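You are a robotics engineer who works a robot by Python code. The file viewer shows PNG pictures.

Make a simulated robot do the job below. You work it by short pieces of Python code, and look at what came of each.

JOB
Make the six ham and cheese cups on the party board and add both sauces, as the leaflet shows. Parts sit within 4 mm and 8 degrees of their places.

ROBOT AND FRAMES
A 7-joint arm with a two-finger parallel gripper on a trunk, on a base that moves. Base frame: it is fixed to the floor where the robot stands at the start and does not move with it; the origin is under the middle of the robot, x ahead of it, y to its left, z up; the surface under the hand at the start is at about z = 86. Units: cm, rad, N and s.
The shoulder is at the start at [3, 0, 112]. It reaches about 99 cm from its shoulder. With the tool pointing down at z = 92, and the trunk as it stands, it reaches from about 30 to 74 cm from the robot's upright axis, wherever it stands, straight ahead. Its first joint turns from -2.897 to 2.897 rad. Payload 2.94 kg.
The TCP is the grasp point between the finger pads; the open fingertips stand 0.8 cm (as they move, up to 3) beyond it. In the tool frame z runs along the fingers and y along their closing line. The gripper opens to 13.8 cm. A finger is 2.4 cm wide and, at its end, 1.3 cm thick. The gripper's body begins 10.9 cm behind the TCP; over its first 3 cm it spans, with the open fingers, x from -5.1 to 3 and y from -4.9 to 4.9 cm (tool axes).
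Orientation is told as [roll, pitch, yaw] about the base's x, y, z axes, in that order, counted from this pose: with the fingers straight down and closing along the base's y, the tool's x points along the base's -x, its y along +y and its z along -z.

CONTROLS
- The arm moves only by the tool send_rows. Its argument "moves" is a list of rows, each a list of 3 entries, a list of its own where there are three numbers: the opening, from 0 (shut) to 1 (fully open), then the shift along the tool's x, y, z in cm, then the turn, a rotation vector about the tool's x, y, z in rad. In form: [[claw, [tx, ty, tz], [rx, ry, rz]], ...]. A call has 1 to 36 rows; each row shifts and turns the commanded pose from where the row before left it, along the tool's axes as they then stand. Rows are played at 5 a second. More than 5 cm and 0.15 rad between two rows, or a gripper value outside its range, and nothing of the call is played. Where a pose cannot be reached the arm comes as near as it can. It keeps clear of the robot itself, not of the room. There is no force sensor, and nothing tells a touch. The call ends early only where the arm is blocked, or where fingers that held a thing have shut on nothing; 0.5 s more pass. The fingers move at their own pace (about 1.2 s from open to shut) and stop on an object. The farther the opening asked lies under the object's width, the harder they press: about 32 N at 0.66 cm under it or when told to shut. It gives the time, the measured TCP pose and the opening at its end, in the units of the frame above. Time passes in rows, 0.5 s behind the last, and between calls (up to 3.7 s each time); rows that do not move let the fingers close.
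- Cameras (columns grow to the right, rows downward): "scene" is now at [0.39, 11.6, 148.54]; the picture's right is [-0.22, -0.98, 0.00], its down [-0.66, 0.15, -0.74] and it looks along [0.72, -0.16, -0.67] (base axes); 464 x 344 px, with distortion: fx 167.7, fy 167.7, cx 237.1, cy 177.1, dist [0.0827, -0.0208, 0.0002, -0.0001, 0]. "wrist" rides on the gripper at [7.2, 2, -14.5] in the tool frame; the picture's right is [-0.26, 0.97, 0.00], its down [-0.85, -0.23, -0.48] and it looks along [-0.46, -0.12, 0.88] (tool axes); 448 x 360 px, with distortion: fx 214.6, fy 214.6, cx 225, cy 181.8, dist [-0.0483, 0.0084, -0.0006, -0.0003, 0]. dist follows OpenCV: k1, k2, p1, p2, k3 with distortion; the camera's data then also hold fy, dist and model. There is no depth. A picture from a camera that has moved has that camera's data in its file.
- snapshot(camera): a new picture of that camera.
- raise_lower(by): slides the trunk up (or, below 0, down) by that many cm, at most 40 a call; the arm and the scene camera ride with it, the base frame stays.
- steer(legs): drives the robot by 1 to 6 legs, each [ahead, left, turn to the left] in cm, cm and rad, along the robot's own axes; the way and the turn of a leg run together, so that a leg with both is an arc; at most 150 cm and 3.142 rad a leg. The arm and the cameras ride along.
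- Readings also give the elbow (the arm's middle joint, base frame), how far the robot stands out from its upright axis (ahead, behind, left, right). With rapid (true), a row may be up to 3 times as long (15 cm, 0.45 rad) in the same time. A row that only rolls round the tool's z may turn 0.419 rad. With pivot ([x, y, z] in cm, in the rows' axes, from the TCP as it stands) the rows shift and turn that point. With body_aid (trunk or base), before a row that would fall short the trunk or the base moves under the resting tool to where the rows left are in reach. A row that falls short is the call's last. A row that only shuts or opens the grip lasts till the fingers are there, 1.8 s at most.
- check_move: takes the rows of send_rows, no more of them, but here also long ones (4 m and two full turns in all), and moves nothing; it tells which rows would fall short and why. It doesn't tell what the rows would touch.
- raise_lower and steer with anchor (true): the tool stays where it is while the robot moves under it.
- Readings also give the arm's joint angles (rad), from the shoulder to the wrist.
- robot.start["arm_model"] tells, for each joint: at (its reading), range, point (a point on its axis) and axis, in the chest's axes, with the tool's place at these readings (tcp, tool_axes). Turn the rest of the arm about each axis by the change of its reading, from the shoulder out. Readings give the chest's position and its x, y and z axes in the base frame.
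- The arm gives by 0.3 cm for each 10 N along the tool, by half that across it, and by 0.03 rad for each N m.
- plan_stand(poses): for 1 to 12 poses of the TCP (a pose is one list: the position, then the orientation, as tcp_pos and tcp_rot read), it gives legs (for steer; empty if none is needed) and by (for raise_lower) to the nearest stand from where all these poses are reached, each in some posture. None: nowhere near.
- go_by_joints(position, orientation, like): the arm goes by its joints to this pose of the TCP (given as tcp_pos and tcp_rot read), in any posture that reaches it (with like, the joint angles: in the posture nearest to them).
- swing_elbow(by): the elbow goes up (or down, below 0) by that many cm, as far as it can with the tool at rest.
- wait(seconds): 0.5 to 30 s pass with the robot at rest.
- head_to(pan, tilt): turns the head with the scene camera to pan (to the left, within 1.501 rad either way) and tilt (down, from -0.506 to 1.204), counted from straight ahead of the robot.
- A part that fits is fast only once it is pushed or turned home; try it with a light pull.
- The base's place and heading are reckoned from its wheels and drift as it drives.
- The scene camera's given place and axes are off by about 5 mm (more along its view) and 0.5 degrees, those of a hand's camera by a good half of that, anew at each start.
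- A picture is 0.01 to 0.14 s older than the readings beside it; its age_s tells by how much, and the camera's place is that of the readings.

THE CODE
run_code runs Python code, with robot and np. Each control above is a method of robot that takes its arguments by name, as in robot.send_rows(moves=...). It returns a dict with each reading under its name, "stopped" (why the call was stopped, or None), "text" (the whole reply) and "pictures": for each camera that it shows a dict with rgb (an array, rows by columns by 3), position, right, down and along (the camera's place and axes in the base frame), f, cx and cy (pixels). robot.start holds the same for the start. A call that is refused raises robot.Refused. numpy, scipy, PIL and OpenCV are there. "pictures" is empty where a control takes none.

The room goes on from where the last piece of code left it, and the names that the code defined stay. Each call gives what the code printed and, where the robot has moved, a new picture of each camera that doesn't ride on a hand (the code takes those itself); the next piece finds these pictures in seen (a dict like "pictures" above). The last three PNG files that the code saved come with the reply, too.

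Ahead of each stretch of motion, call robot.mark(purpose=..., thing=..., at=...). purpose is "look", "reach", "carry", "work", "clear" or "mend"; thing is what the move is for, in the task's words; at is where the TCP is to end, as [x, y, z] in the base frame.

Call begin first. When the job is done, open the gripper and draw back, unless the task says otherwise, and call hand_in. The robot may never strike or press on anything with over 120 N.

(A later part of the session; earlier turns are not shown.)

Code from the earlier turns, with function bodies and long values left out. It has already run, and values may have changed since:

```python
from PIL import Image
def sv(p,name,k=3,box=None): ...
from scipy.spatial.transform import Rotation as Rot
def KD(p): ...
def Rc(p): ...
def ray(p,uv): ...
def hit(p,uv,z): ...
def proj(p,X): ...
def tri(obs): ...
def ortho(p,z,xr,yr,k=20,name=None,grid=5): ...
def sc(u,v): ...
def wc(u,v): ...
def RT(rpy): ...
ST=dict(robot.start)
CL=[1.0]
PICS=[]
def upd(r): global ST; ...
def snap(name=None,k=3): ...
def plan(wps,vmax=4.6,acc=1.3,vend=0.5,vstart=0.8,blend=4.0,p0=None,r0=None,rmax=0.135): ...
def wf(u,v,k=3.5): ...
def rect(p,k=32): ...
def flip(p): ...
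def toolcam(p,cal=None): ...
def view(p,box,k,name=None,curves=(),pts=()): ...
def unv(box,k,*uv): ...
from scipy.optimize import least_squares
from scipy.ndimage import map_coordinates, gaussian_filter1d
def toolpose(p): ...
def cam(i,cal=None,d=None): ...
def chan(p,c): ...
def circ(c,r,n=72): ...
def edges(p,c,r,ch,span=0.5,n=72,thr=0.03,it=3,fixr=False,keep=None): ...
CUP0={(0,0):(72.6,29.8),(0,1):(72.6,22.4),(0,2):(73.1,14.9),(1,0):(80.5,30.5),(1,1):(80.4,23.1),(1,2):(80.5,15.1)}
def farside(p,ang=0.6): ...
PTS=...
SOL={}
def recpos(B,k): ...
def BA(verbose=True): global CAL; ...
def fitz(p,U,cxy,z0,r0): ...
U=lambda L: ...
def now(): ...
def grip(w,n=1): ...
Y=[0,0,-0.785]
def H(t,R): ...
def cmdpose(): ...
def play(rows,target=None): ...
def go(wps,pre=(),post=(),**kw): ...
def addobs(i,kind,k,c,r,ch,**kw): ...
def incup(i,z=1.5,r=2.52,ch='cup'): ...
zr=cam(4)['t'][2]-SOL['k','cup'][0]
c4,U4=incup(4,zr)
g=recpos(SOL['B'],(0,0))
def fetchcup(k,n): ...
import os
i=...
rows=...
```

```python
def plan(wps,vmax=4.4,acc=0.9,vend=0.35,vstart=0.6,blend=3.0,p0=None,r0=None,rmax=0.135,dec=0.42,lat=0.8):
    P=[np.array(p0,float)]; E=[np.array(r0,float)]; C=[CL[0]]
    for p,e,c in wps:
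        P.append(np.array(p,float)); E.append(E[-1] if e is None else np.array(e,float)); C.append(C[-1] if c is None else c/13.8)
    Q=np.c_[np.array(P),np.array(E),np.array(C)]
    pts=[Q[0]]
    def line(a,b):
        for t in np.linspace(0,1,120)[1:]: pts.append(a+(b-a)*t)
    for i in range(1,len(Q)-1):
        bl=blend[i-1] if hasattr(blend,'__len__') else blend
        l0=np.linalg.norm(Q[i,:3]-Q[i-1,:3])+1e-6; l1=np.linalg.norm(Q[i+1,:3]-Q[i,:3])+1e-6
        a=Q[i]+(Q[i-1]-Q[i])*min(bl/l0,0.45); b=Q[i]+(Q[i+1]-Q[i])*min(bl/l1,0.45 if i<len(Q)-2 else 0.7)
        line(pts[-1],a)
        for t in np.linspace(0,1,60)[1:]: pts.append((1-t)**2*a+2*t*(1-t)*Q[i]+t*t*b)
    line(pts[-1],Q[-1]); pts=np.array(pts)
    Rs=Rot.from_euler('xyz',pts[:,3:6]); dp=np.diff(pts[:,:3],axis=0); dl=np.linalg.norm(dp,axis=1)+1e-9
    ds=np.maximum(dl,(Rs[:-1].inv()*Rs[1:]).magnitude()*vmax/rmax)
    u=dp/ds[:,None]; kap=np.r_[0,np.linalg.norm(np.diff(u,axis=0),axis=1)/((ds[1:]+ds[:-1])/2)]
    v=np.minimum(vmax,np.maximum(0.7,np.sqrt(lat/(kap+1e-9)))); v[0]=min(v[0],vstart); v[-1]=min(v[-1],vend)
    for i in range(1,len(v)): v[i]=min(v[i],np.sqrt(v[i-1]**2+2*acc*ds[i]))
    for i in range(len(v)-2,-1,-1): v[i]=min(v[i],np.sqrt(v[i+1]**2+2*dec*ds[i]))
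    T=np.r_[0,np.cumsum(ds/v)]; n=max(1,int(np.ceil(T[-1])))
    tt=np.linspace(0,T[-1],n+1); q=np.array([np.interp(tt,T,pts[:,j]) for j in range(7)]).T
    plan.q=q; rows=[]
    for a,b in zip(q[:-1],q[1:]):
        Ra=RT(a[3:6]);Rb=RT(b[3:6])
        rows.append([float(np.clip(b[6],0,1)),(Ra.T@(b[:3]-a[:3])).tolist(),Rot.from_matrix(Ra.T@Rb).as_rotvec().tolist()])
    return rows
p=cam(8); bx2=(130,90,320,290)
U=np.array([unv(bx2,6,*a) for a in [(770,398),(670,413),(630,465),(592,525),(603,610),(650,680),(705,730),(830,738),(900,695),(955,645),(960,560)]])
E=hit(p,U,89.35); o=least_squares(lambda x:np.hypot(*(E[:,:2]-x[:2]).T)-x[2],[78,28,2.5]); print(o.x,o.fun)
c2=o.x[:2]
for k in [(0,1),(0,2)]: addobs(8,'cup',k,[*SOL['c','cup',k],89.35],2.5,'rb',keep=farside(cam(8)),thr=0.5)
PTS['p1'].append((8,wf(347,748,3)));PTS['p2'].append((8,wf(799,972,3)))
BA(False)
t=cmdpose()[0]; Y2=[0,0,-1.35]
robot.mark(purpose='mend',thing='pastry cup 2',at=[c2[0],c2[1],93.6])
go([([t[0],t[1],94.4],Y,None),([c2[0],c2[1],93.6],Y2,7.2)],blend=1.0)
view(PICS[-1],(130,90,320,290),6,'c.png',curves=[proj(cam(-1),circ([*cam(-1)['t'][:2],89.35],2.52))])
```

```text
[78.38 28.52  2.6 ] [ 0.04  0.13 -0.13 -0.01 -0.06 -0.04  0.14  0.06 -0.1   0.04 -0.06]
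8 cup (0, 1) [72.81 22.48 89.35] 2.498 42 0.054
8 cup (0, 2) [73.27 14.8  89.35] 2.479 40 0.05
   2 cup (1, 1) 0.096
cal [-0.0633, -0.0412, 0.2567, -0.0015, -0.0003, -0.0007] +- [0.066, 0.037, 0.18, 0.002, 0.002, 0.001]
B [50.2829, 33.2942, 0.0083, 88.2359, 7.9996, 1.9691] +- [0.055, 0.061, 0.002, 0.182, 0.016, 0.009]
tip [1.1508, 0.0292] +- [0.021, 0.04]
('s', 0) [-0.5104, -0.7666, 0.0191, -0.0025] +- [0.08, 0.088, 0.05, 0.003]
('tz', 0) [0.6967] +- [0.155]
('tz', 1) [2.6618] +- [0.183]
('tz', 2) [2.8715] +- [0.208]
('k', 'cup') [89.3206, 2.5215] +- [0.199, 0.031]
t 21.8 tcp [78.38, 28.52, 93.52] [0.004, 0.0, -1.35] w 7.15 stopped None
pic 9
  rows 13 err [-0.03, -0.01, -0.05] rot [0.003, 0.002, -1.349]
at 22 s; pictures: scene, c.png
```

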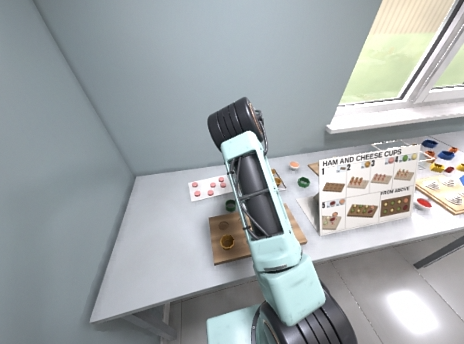

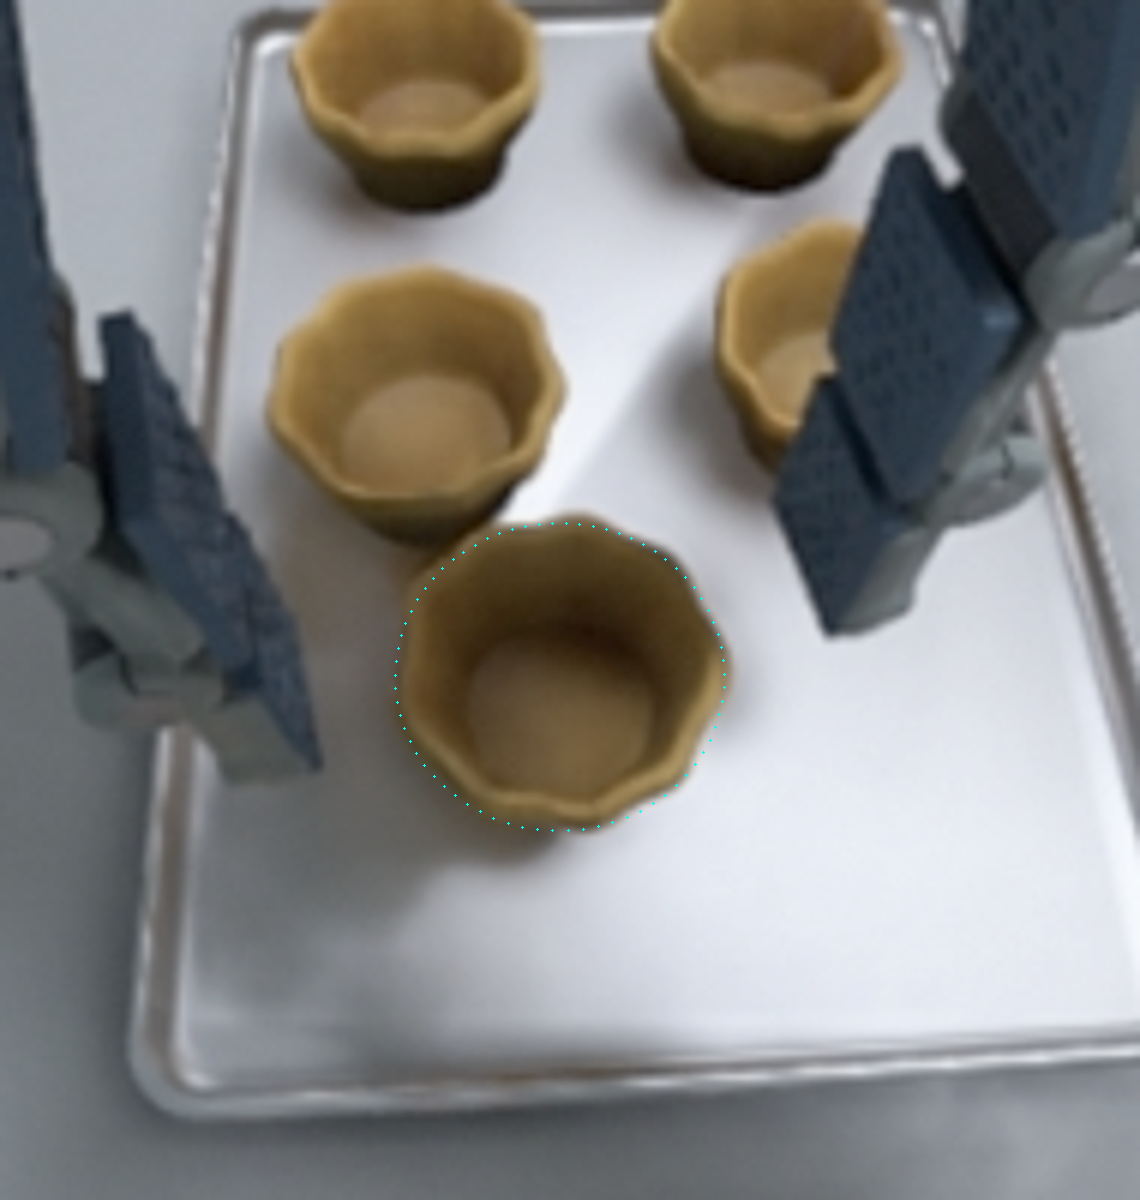

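```python
for k in [(1,1),(1,2),(0,2)]: addobs(9,'cup',k,[*SOL['c','cup',k],89.35],2.5,'rb',keep=farside(cam(9)),thr=0.5)
BA(False)
def findcup(c0):
    p=cam(len(PICS)-1); c,r,U,e=edges(p,[c0[0],c0[1],SOL['k','cup'][0]],2.52,'rb',thr=0.4,keep=farside(p)); print('cup at',c,round(r,3),len(U),round(e,3),'shift',c[:2]-c0[:2]); return c
def floorfit(i,zf=3.65):
    T=toolcam(PICS[i]); c,r,U,e=edges(T,[0,0,zf],1.59,'-lum',keep=lambda E,U,c:E[:,0]<0.9,thr=0.1,span=0.35,fixr=True); print('floor in hand',c,len(U),round(e,3)); return c,U
def grabcup(c,n,yaw):
    robot.mark(purpose='reach',thing=f'pastry cup {n}',at=[c[0],c[1],90.95])
    go([([c[0],c[1],90.95],yaw,None)],post=grip(4.6))
    o,U=floorfit(len(PICS)-1)
    view(PICS[-1],(160,130,290,250),7,'a.png',curves=[U,proj(toolcam(PICS[-1]),circ([0,0,1.65],2.55))]); return o
c=findcup(c2); off=grabcup(c,2,Y2)
```

```text
9 cup (1, 1) [80.58 23.11 89.35] 2.53 44 0.051
9 cup (1, 2) [80.62 15.01 89.35] 2.508 41 0.039
9 cup (0, 2) [73.19 14.77 89.35] 2.502 41 0.05
   2 cup (1, 1) 0.093
cal [-0.0512, -0.0388, 0.2321, -0.0017, -0.0004, -0.0007] +- [0.066, 0.037, 0.177, 0.002, 0.002, 0.001]
B [50.2661, 33.314, 0.0083, 88.2594, 8.0, 1.9689] +- [0.054, 0.059, 0.002, 0.179, 0.016, 0.009]
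tip [1.1525, 0.0393] +- [0.021, 0.041]
('s', 0) [-0.5057, -0.7571, 0.0193, -0.0024] +- [0.08, 0.086, 0.05, 0.003]
('tz', 0) [0.701] +- [0.152]
('tz', 1) [2.6805] +- [0.181]
('tz', 2) [2.8913] +- [0.206]
('k', 'cup') [89.3664, 2.5185] +- [0.192, 0.028]
cup at [78.41 28.37 89.37] 2.521 52 0.069 shift [ 0.03 -0.14]
t 24.0 tcp [78.39, 28.42, 90.73] [0.003, 0.001, -1.35] w 5.13 stopped None
pic 10
  rows 5 err [-0.04, 0.02, -0.2] rot [0.003, 0.002, -1.349]
floor in hand [0.25 0.4  3.65] 42 0.115
at 24 s; pictures: scene, a.png
```

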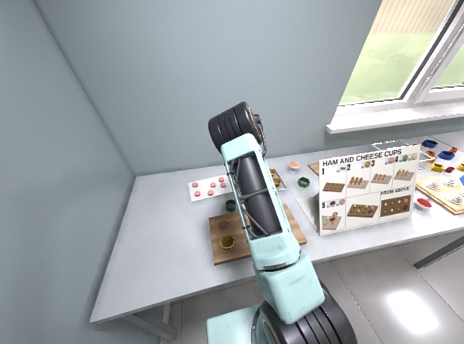

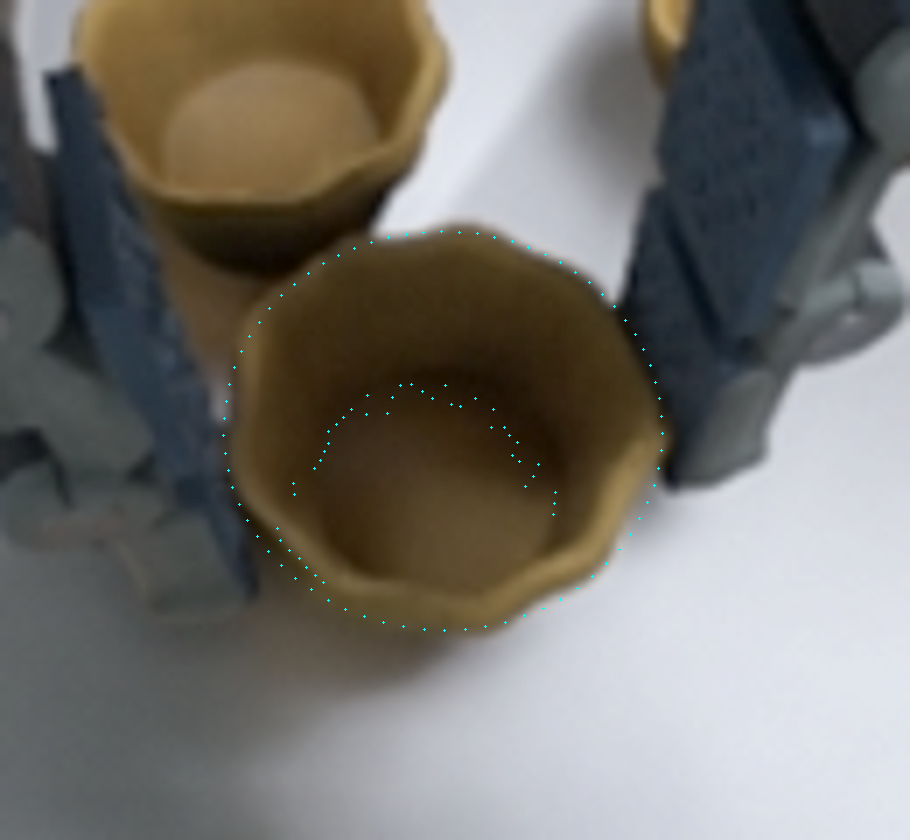

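```python
def rimfit(i,z=1.65):
    T=toolcam(PICS[i]); c,r,U,e=edges(T,[0,0,z],2.56,'cup',keep=lambda E,U,c:(abs(E[:,1])<2.1)&(E[:,0]<0),thr=0.1,span=0.4,fixr=True,it=1)
    E=hit(T,U,z); x=np.mean(E[:,0]+np.sqrt(2.56**2-E[:,1]**2)); print('rim x in hand',round(x,2),len(U)); return x
def putcup(k,n,yaw=Y):
    g=recpos(SOL['B'],k); t=cmdpose()[0]; z=t[2]+1.3
    robot.mark(purpose='carry',thing=f'pastry cup {n}',at=[g[0],g[1],z])
    go([([t[0],t[1],98],None,None),([g[0],g[1],98],yaw,None),([g[0],g[1],93.6],yaw,None)],blend=[3,2.2])
    x=rimfit(len(PICS)-1); ring=proj(toolcam(PICS[-1]),circ([0,0,1.65],2.55))
    a=view(PICS[-1],(160,130,290,250),5,curves=[ring,proj(cam(-1),circ(g,1.975))])
    Image.fromarray(a).save('a.png')
    assert abs(x)<0.2 and ST['gripper_width']>4.8
    go([([g[0],g[1],z],yaw,None)],vstart=0.4,vend=0.3,acc=0.5)
    b=view(PICS[-1],(160,130,290,250),5,curves=[ring,proj(cam(-1),circ(g,1.975))]); rimfit(len(PICS)-1)
    Image.fromarray(np.hstack([a,b])).save('a.png')
rimfit(5);rimfit(10)
putcup((0,1),2)
```

```text
rim x in hand -0.07 22
rim x in hand 0.04 21
t 28.7 tcp [46.14, 37.27, 93.56] [0.0, 0.002, -0.789] w 5.13 stopped None
pic 11
  rows 21 err [-0.04, -0.0, -0.05] rot [0.001, 0.001, -0.79]
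rim x in hand -0.02 21
t 29.7 tcp [46.1, 37.37, 92.22] [-0.001, 0.003, -0.783] w 5.13 stopped None
pic 12
  rows 3 err [-0.07, 0.02, 0.02] rot [0.001, 0.001, -0.783]
rim x in hand -0.01 21
at 30 s; pictures: scene, a.png
```

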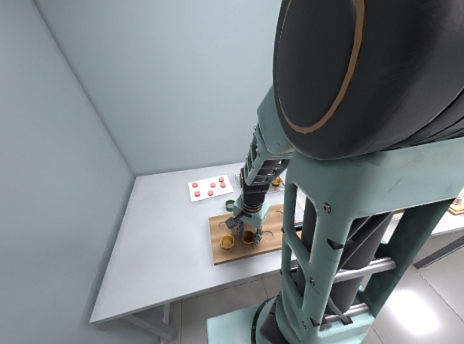

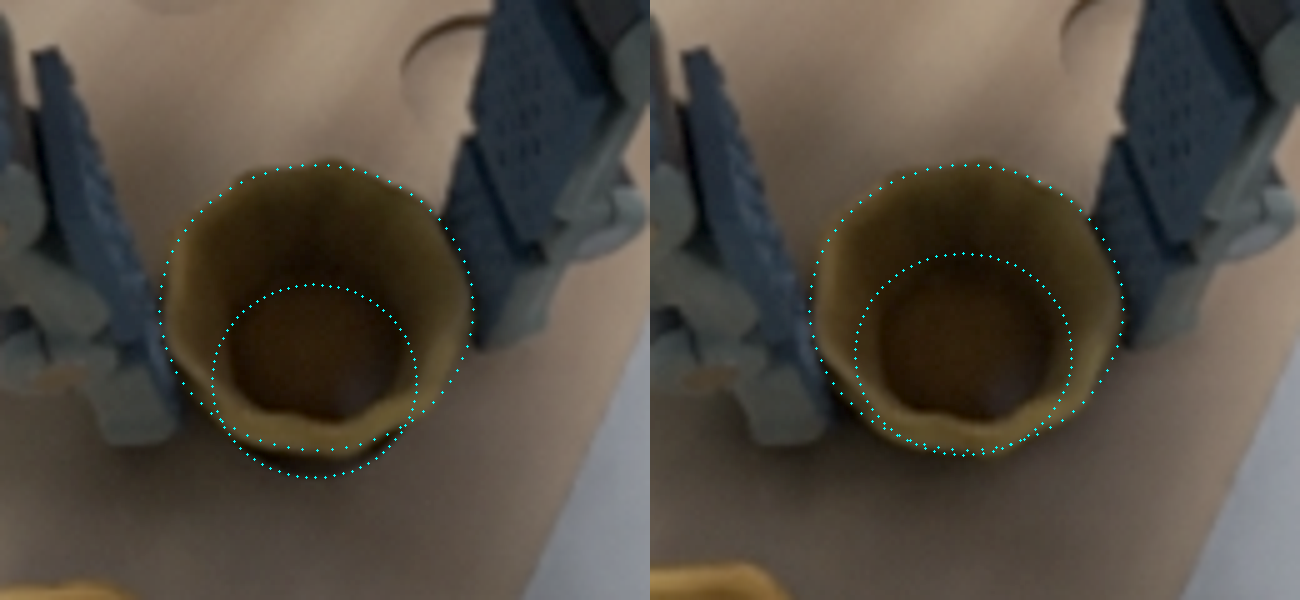

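```python
REL={(0,0):7}
def fetchcup(k,n,prev,yaw=Y):
    t=cmdpose()[0]; c=SOL['c','cup',k]
    robot.mark(purpose='clear',thing=f'pastry cup {n-1}',at=t.tolist())
    play(grip(7.2)); REL[prev]=len(PICS)-1; rimfit(len(PICS)-1)
    a=view(PICS[-1],(160,130,290,250),5,curves=[proj(cam(-1),circ(recpos(SOL['B'],prev)+[0,0,2.4],2.55))])
    robot.mark(purpose='reach',thing=f'pastry cup {n}',at=[c[0],c[1],90.95])
    go([([t[0],t[1],97.5],None,None),([c[0],c[1],97.5],yaw,None),([c[0],c[1],93.4],yaw,None)],blend=[2.5,3])
    b=view(PICS[-1],(160,130,290,250),5,curves=[proj(cam(-1),circ([*c,89.35],2.52))])
    Image.fromarray(np.hstack([a,b])).save('b.png')
    c1=findcup(c); assert np.linalg.norm(c1[:2]-c)<0.35
    c=(c+c1[:2])/2
    go([([c[0],c[1],90.95],yaw,None)],post=grip(4.6))
    x=rimfit(len(PICS)-1); assert abs(x)<0.2 and 4.85<ST['gripper_width']<5.35
fetchcup((0,1),3,(0,1)); putcup((0,2),3)
```

```text
t 30.5 tcp [46.18, 37.42, 92.16] [-0.001, 0.003, -0.783] w 7.2 stopped None
pic 13
rim x in hand -0.04 22
t 34.6 tcp [72.88, 22.53, 93.36] [-0.001, 0.003, -0.783] w 7.2 stopped None
pic 14
  rows 19 err [0.04, 0.03, 0.03] rot [0.0, 0.0, -0.782]
cup at [72.88 22.45 89.37] 2.516 51 0.052 shift [0.08 0.01]
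t 36.5 tcp [72.68, 22.59, 90.94] [-0.003, 0.003, -0.783] w 4.91 stopped None
pic 15
  rows 4 err [-0.08, 0.05, -0.02] rot [-0.001, -0.0, -0.783]
rim x in hand -0.05 22
t 40.7 tcp [46.27, 29.37, 93.55] [-0.003, 0.003, -0.783] w 4.91 stopped None
pic 16
  rows 19 err [0.03, 0.08, 0.04] rot [-0.001, 0.0, -0.783]
rim x in hand -0.02 22
t 41.6 tcp [46.25, 29.38, 92.31] [-0.003, 0.003, -0.783] w 4.91 stopped None
pic 17
  rows 3 err [-0.07, 0.05, 0.02] rot [-0.0, -0.0, -0.783]
rim x in hand -0.02 22
at 42 s; pictures: scene, b.png, a.png
```

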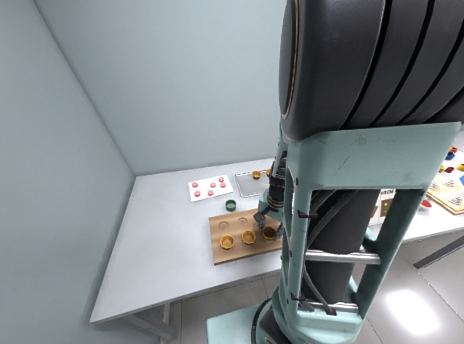

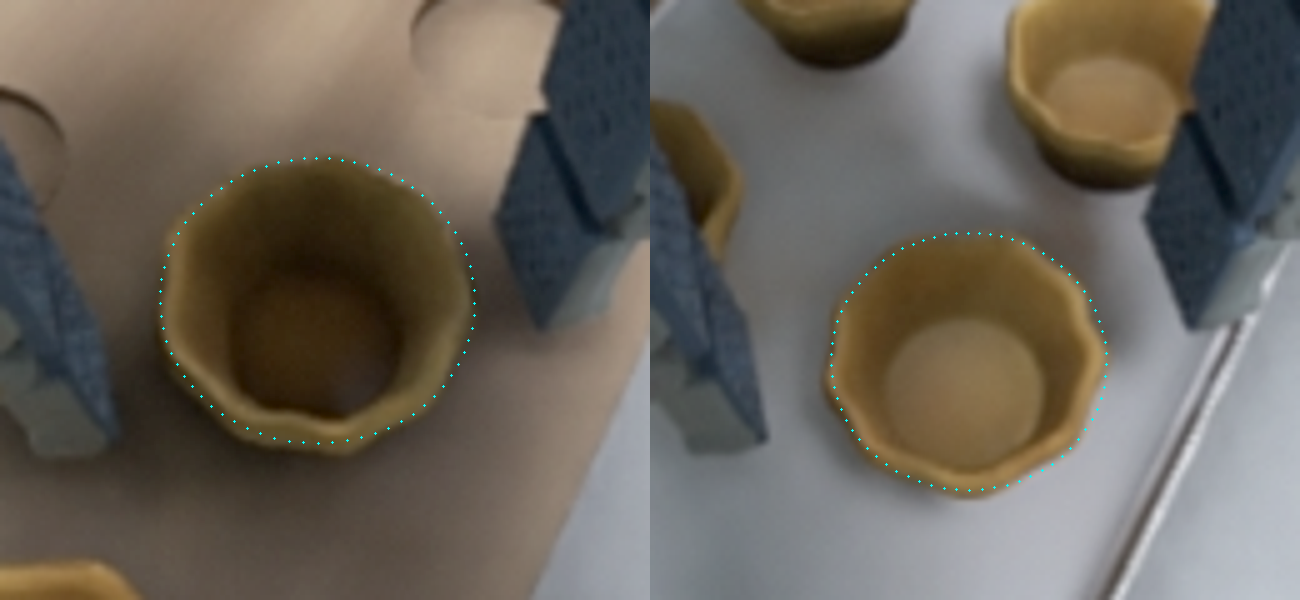

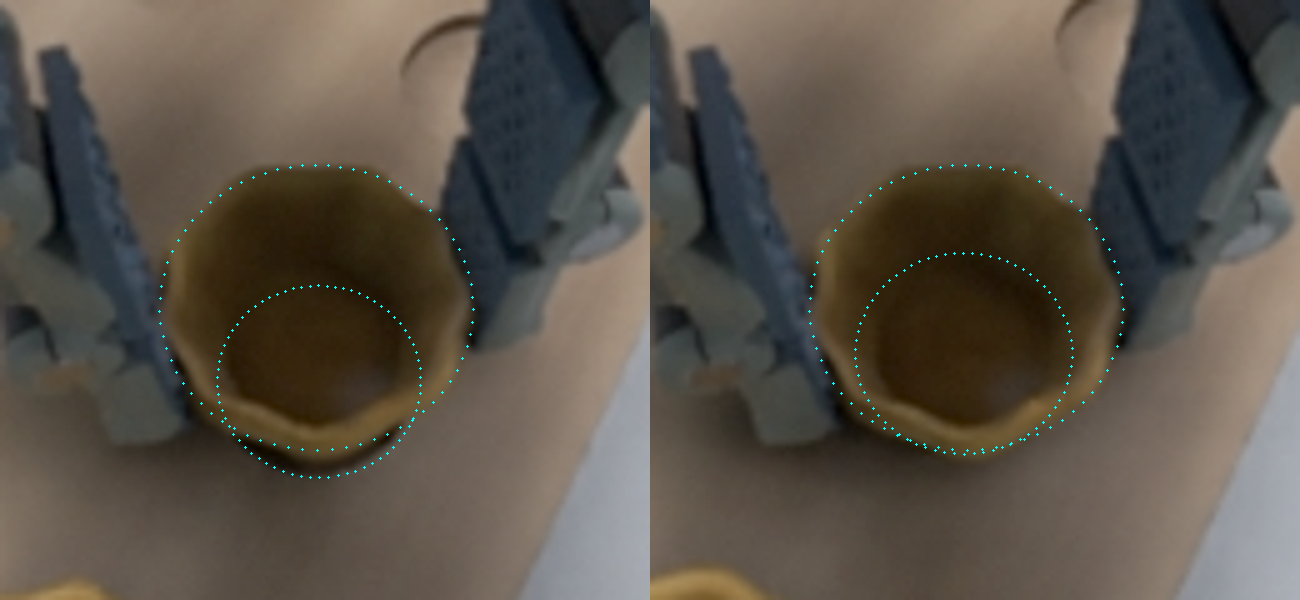

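```python
fetchcup((1,1),4,(0,2)); putcup((1,0),4)
sv(flip(PICS[-1]),'w.png',3)
```

```text
t 42.4 tcp [46.25, 29.28, 92.05] [-0.003, 0.003, -0.783] w 7.24 stopped None
pic 18
rim x in hand 0.0 24
t 46.8 tcp [80.67, 23.22, 93.35] [-0.003, 0.003, -0.783] w 7.24 stopped None
pic 19
  rows 20 err [0.07, 0.03, 0.01] rot [-0.001, -0.001, -0.783]
cup at [80.66 23.14 89.37] 2.508 51 0.058 shift [0.03 0.06]
t 48.9 tcp [80.54, 23.07, 90.8] [-0.005, 0.004, -0.784] w 5.08 stopped None
pic 20
  rows 4 err [-0.08, -0.08, -0.0] rot [-0.002, -0.0, -0.784]
rim x in hand 0.04 22
t 53.5 tcp [54.15, 45.42, 93.59] [-0.005, 0.004, -0.784] w 5.08 stopped None
pic 21
  rows 21 err [0.02, 0.03, 0.0] rot [-0.003, -0.002, -0.783]
rim x in hand 0.06 23
t 54.4 tcp [54.15, 45.47, 92.33] [-0.003, 0.004, -0.784] w 5.08 stopped None
pic 22
  rows 3 err [0.05, 0.11, 0.14] rot [-0.001, 0.0, -0.783]
rim x in hand 0.09 23
at 54 s; pictures: scene, b.png, a.png, w.png
```

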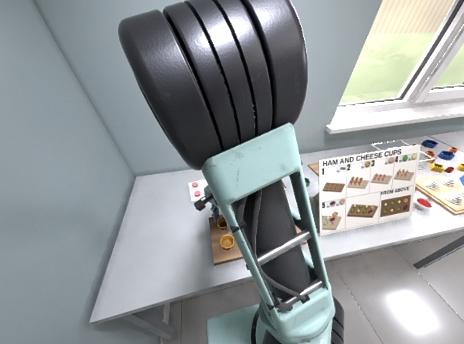

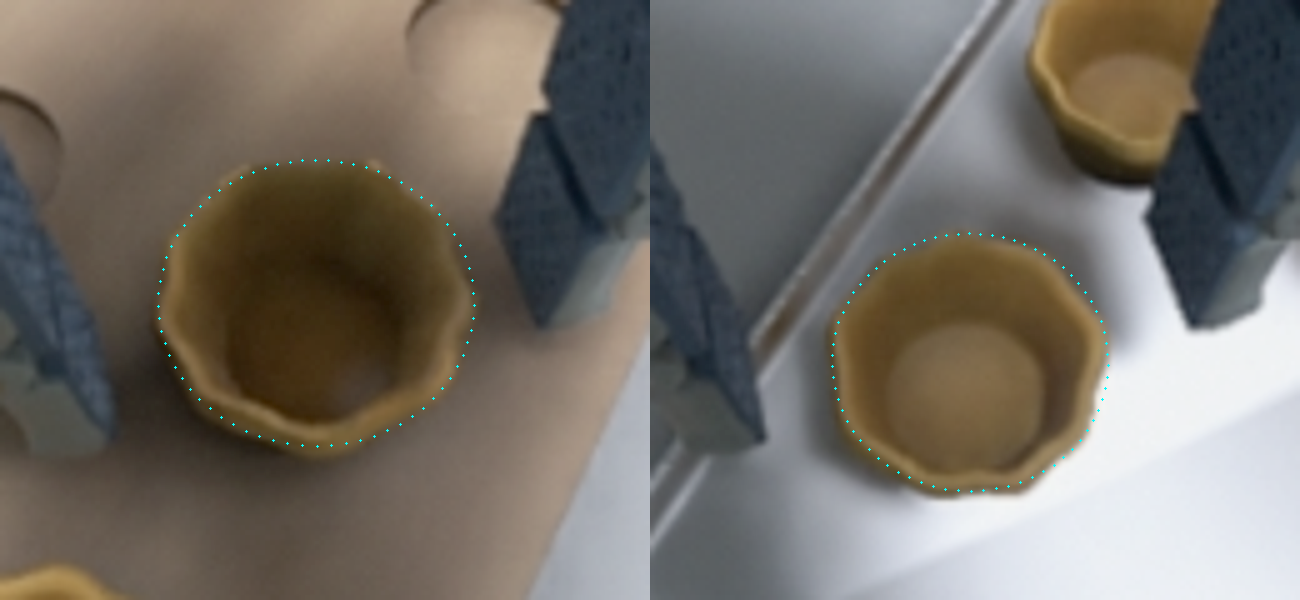

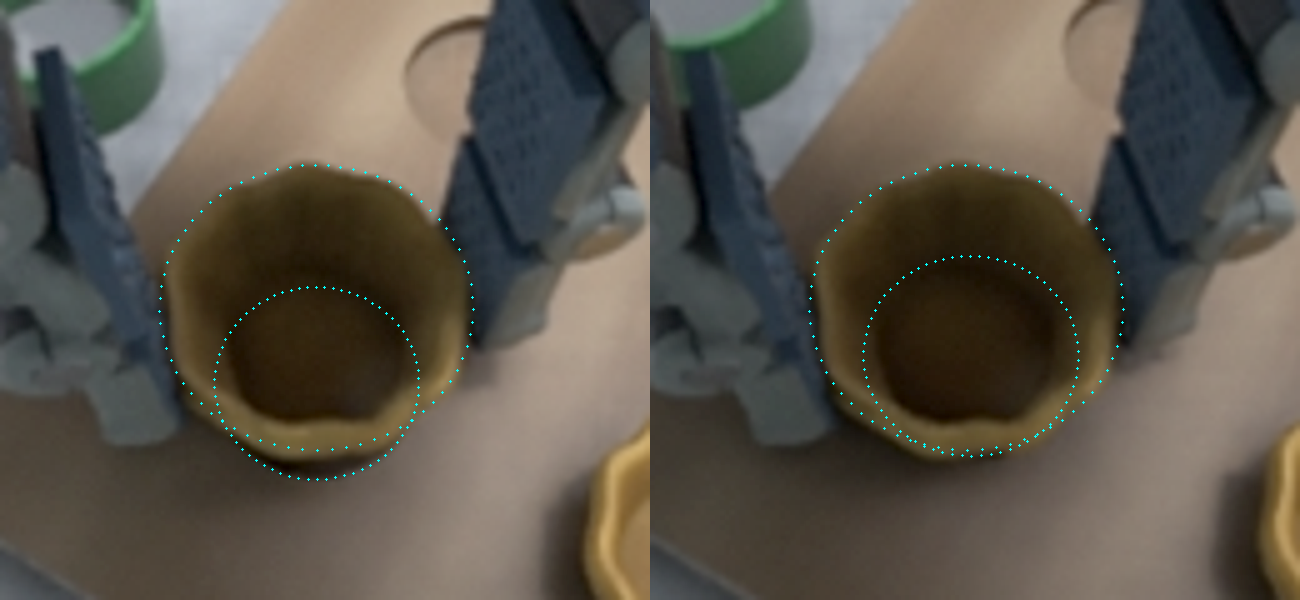

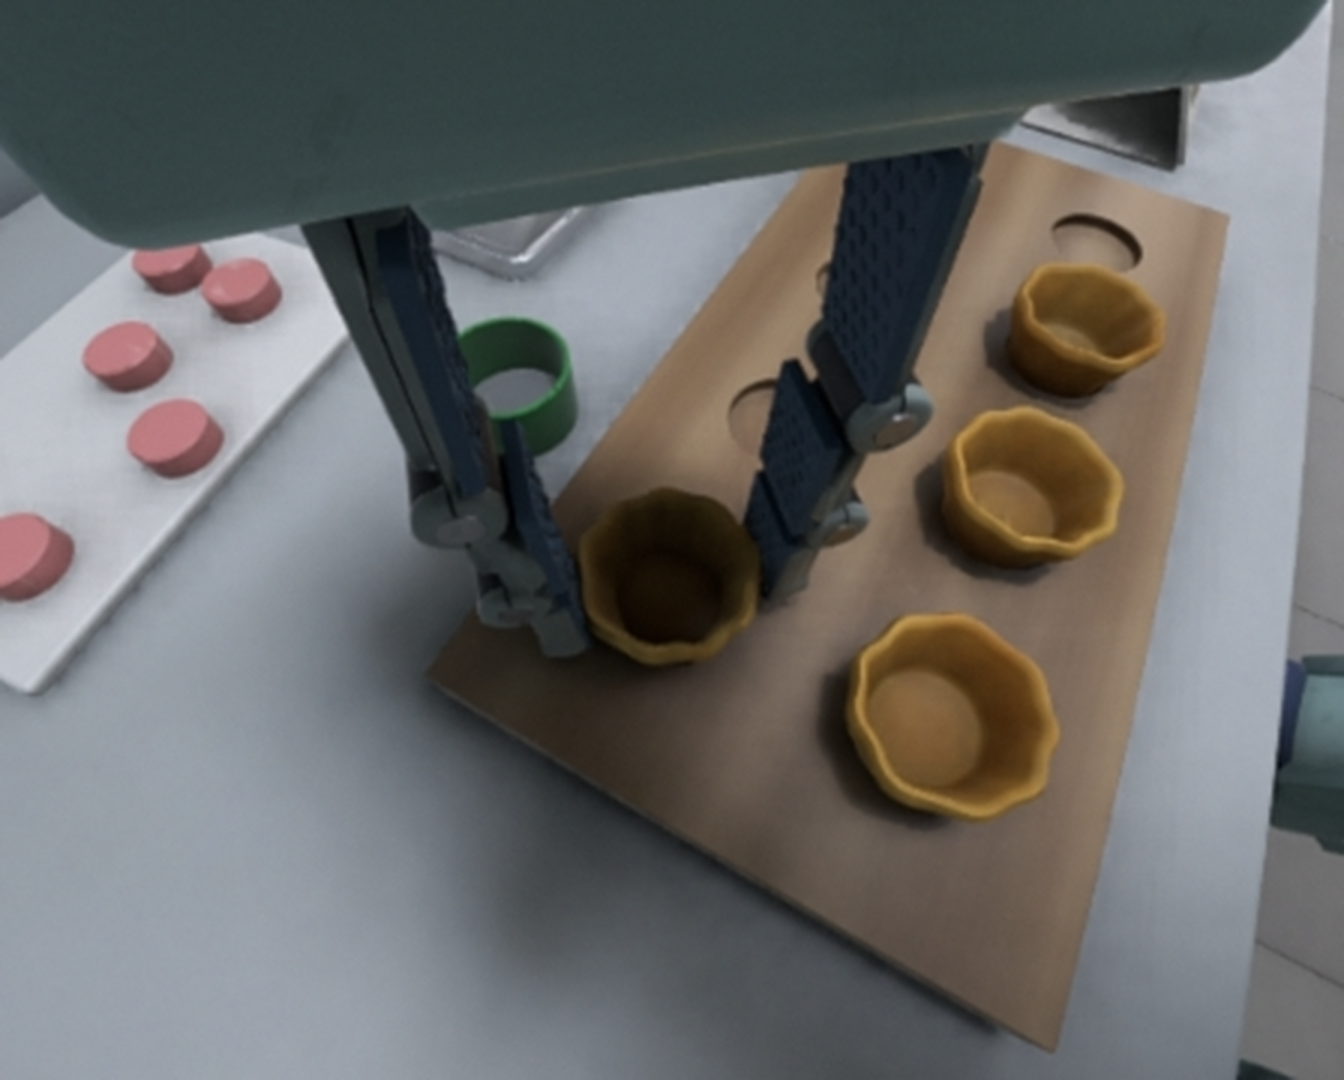

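```python
view(PICS[22],(260,40,448,300),5,'c.png',curves=[proj(cam(22),circ(recpos(SOL['B'],(0,j))+[0,0,dz],r)) for j in range(3) for dz,r in [(2.4,2.53),(0,1.97)]]+[proj(cam(22),circ(recpos(SOL['B'],(0,3)),1.97))])
fetchcup((0,2),5,(1,0)); putcup((1,1),5)
```

```text
t 55.2 tcp [54.18, 45.39, 92.14] [0.001, 0.002, -0.783] w 7.14 stopped None
pic 23
rim x in hand 0.06 25
t 59.7 tcp [73.13, 14.92, 93.39] [0.001, 0.002, -0.783] w 7.14 stopped None
pic 24
  rows 20 err [-0.11, 0.08, -0.0] rot [0.001, -0.001, -0.783]
cup at [73.2  14.89 89.37] 2.512 51 0.055 shift [-0.04  0.08]
t 61.6 tcp [73.2, 14.83, 90.89] [0.001, 0.002, -0.783] w 5.07 stopped None
pic 25
  rows 4 err [0.01, -0.01, 0.01] rot [0.002, -0.001, -0.783]
rim x in hand 0.03 13
t 66.0 tcp [54.11, 37.43, 93.6] [0.001, 0.002, -0.783] w 5.07 stopped None
pic 26
  rows 20 err [-0.07, 0.02, 0.06] rot [0.002, -0.001, -0.783]
rim x in hand 0.03 22
t 66.9 tcp [54.13, 37.27, 92.19] [0.001, 0.002, -0.783] w 5.07 stopped None
pic 27
  rows 3 err [-0.06, -0.06, 0.03] rot [0.001, -0.001, -0.782]
rim x in hand 0.08 23
at 67 s; pictures: scene, c.png, b.png, a.png
```

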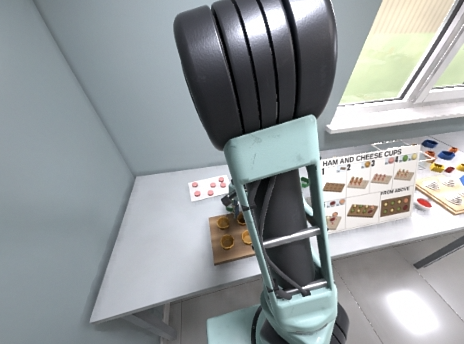

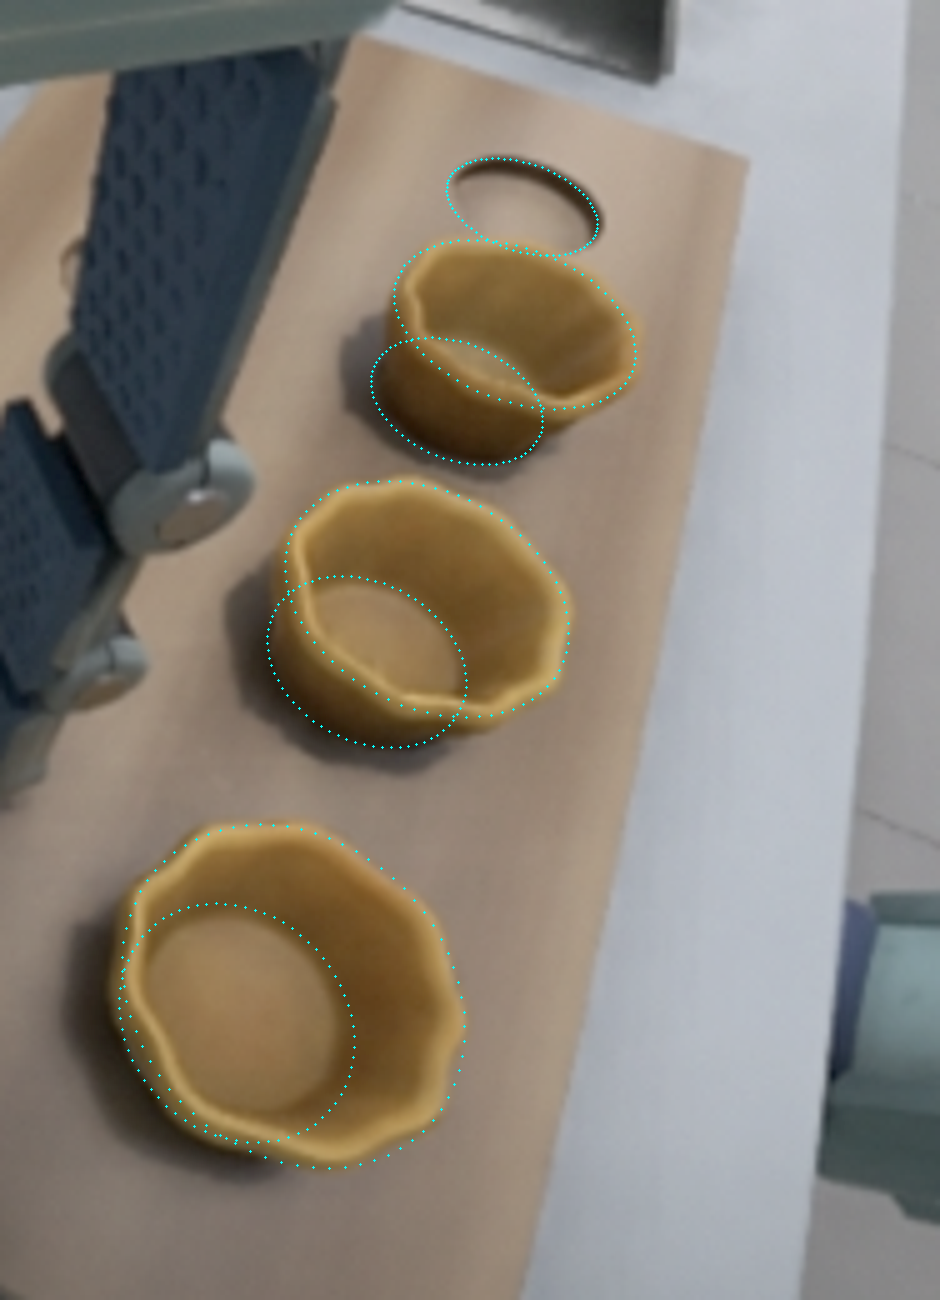

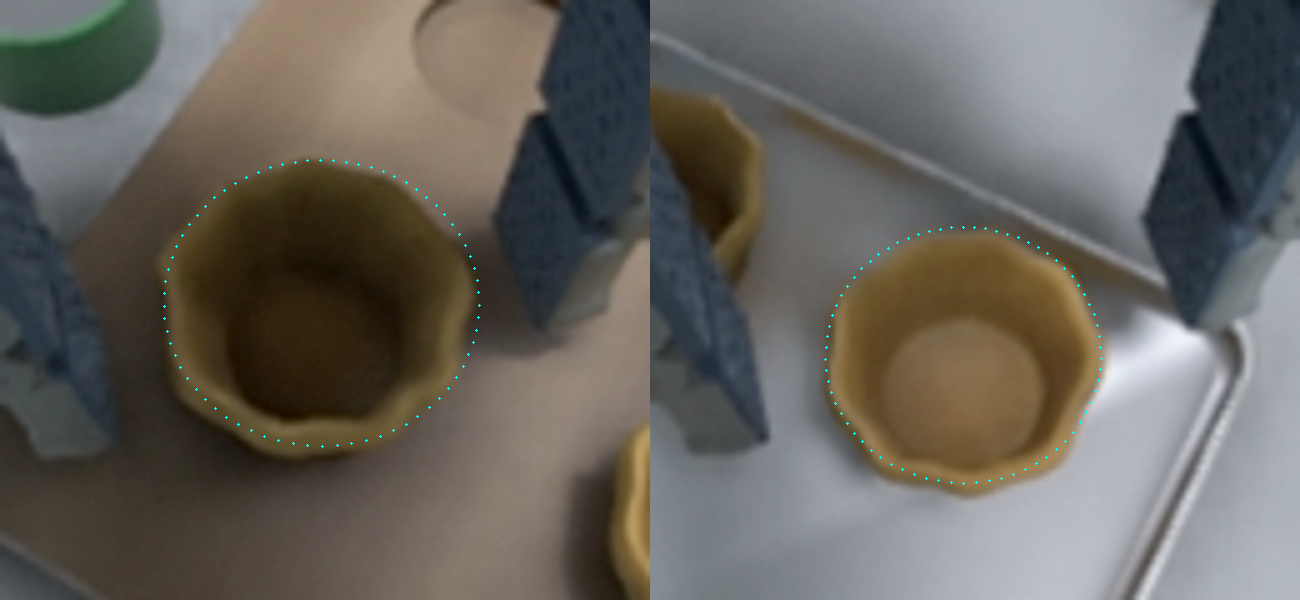

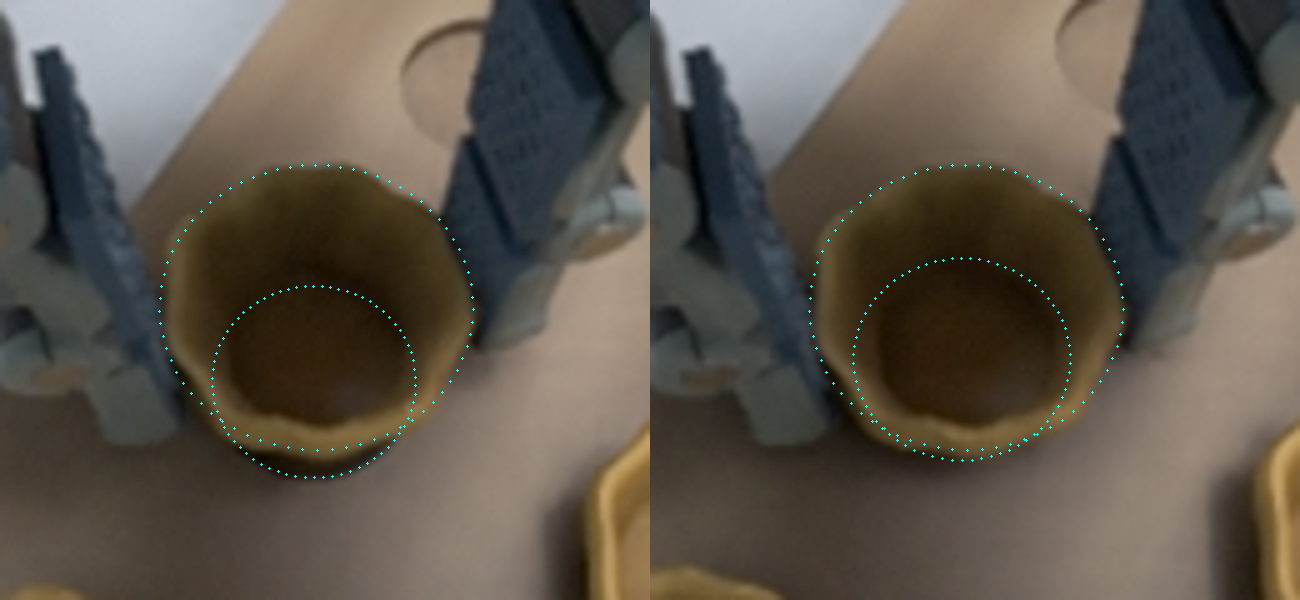

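```python
t=cmdpose()[0]; c=SOL['c','cup',(1,2)]; Y3=[0,0,-1.35]
robot.mark(purpose='clear',thing='pastry cup 5',at=t.tolist())
play(grip(7.2)); REL[1,1]=len(PICS)-1; rimfit(len(PICS)-1)
robot.mark(purpose='reach',thing='pastry cup 6',at=[c[0],c[1],90.95])
go([([t[0],t[1],98],None,None),([77,17.5,103],Y3,8.0)],blend=[2.5])
sv(flip(PICS[-1]),'w.png',3.5)
```

```text
t 67.7 tcp [54.13, 37.27, 92.19] [0.001, 0.002, -0.783] w 7.16 stopped None
pic 28
rim x in hand 0.1 22
t 71.4 tcp [76.81, 17.46, 103.0] [-0.002, 0.008, -1.348] w 8.06 stopped None
pic 29
  rows 17 err [-0.13, -0.09, -0.01] rot [0.002, 0.002, -1.349]
at 71 s; pictures: scene, w.png
```

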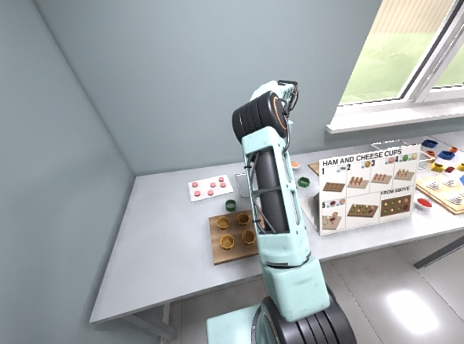

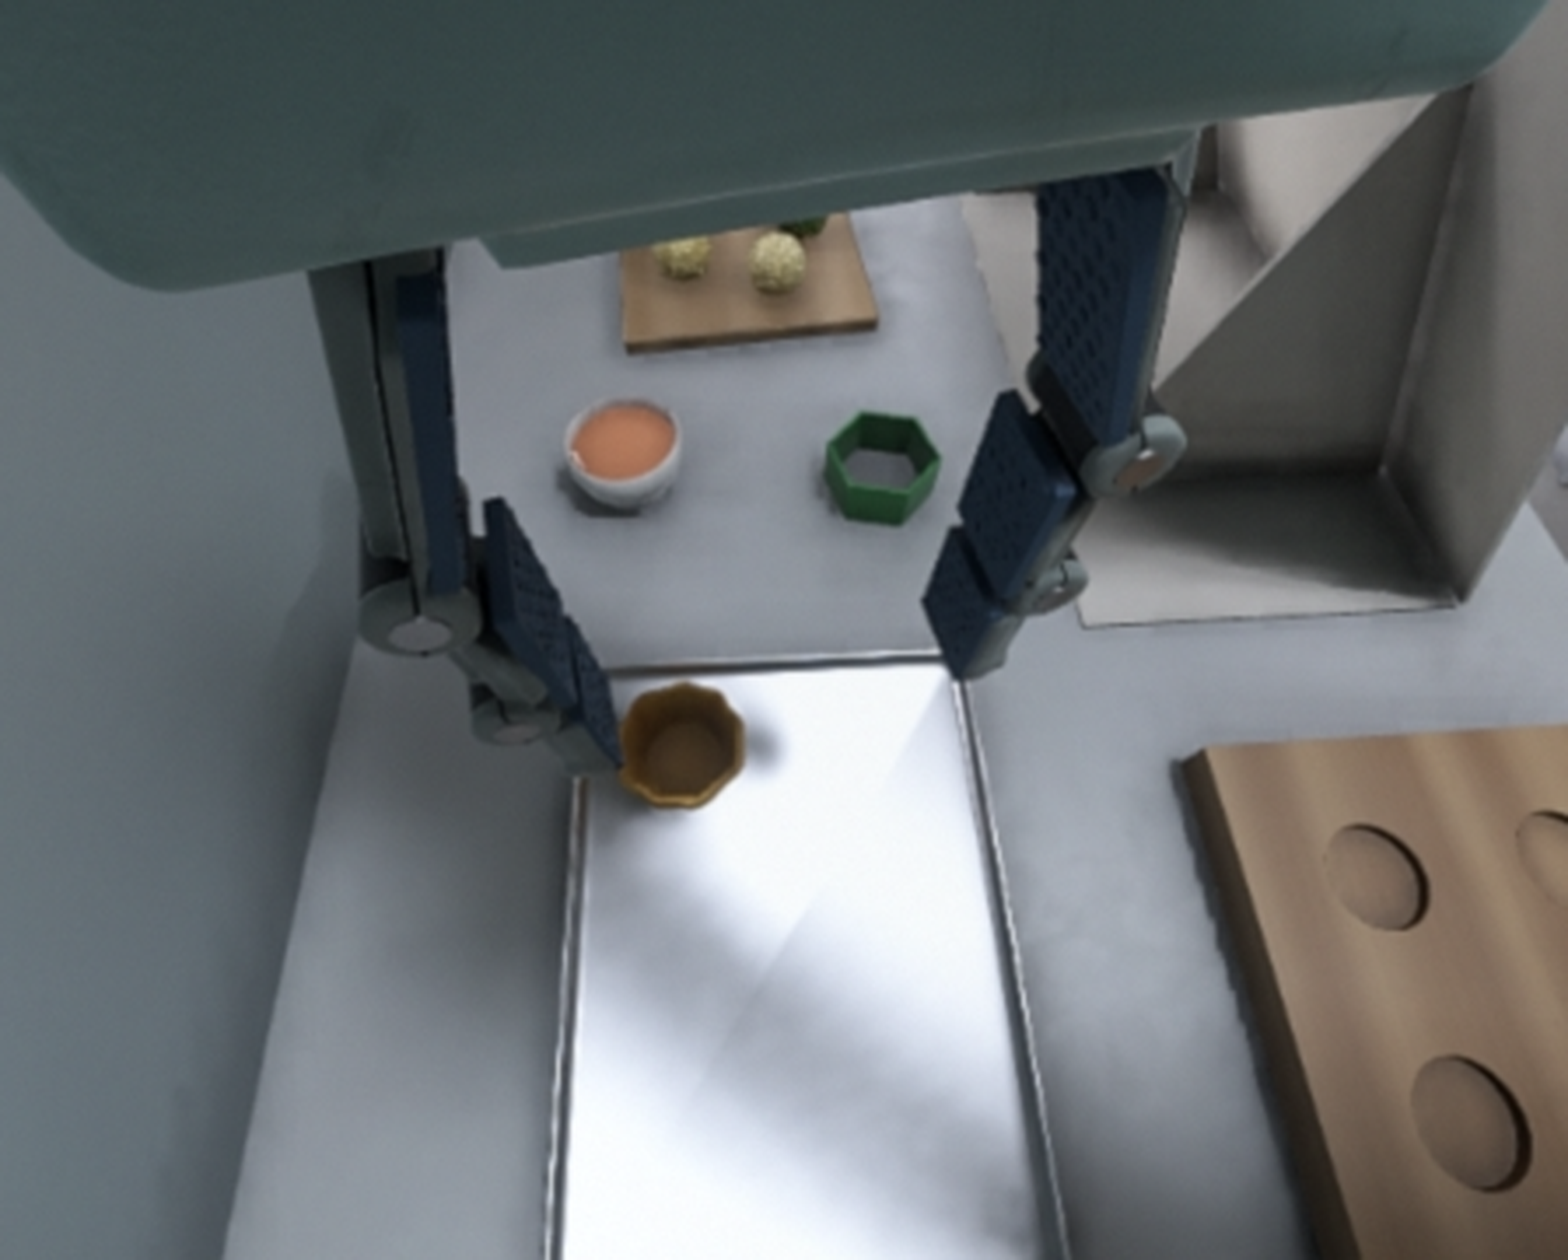

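```python
for k in [(1,2),(1,3)]: addobs(29,'rec',k,recpos(SOL['B'],k),1.98,'lum')
addobs(29,'cup',(1,2),[*SOL['c','cup',(1,2)],89.35],2.5,'rb',keep=farside(cam(29)),thr=0.5)
PTS['bfr'].append((29,wf(1203,746)));PTS['foot'].append((29,wf(1083,627)))
BA(False)
print('balls',hit(cam(29),[wf(683,255),wf(777,263),wf(800,212)],88.7),'board',hit(cam(29),[wf(627,347),wf(877,321)],87),'sauce',tri([(cam(29),wf(623,442)),(cam(2),wf(927,431))]),'hex',hit(cam(29),wf(883,452),89),'wall',hit(cam(29),[wf(355,660),wf(225,1250)],86.1))
c=SOL['c','cup',(1,2)]
robot.mark(purpose='reach',thing='pastry cup 6',at=[c[0],c[1],90.95])
go([([c[0],c[1],96],Y3,7.6),([c[0],c[1],90.95],Y3,7.2)],blend=[2.0],post=grip(4.6))
x=rimfit(len(PICS)-1); assert abs(x)<0.2 and 4.85<ST['gripper_width']<5.35
putcup((1,2),6)
sv(flip(PICS[-1]),'w.png',3)
```

```text
29 rec (1, 2) [54.38 29.3  88.26] 1.935 72 0.023
29 rec (1, 3) [54.44 21.3  88.26] 1.945 71 0.027
29 cup (1, 2) [80.67 15.06 89.35] 2.522 50 0.07
   2 cup (1, 1) 0.101
cal [-0.074, -0.0323, 0.2468, -0.0023, 0.0003, -0.0006] +- [0.061, 0.035, 0.175, 0.002, 0.001, 0.001]
B [50.2638, 33.2926, 0.0081, 88.2245, 8.0024, 1.9658] +- [0.047, 0.053, 0.002, 0.176, 0.015, 0.008]
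tip [1.1511, 0.0322] +- [0.021, 0.037]
('s', 0) [-0.5085, -0.7595, 0.0228, -0.0024] +- [0.079, 0.085, 0.051, 0.003]
('tz', 0) [0.6993] +- [0.153]
('tz', 1) [2.6705] +- [0.18]
('tz', 2) [2.8818] +- [0.204]
('k', 'cup') [89.3462, 2.5176] +- [0.189, 0.026]
balls [[ 81.11 -15.33  88.7 ]
 [ 75.57 -14.3   88.7 ]
 [ 73.93 -19.19  88.7 ]] board [[ 84.4   -9.59  87.  ]
 [ 69.84 -11.07  87.  ]] sauce (array([83.73, -0.57, 88.97]), [0.07, 0.07]) hex [71.07  0.61 89.  ] wall [[96.26  9.29 86.1 ]
 [96.22 31.25 86.1 ]]
t 74.0 tcp [80.48, 15.05, 90.91] [0.002, 0.006, -1.35] w 5.01 stopped None
pic 30
  rows 10 err [-0.11, -0.01, -0.01] rot [0.004, 0.004, -1.349]
rim x in hand 0.08 17
t 78.4 tcp [54.17, 29.28, 93.45] [-0.004, 0.005, -0.792] w 5.01 stopped None
pic 31
  rows 20 err [-0.08, -0.05, -0.14] rot [-0.002, 0.0, -0.791]
rim x in hand 0.14 21
t 79.3 tcp [54.2, 29.4, 92.26] [0.0, 0.0, -0.784] w 5.01 stopped None
pic 32
  rows 3 err [-0.08, 0.07, -0.03] rot [0.0, -0.001, -0.783]
rim x in hand 0.15 23
at 79 s; pictures: scene, a.png, w.png
```

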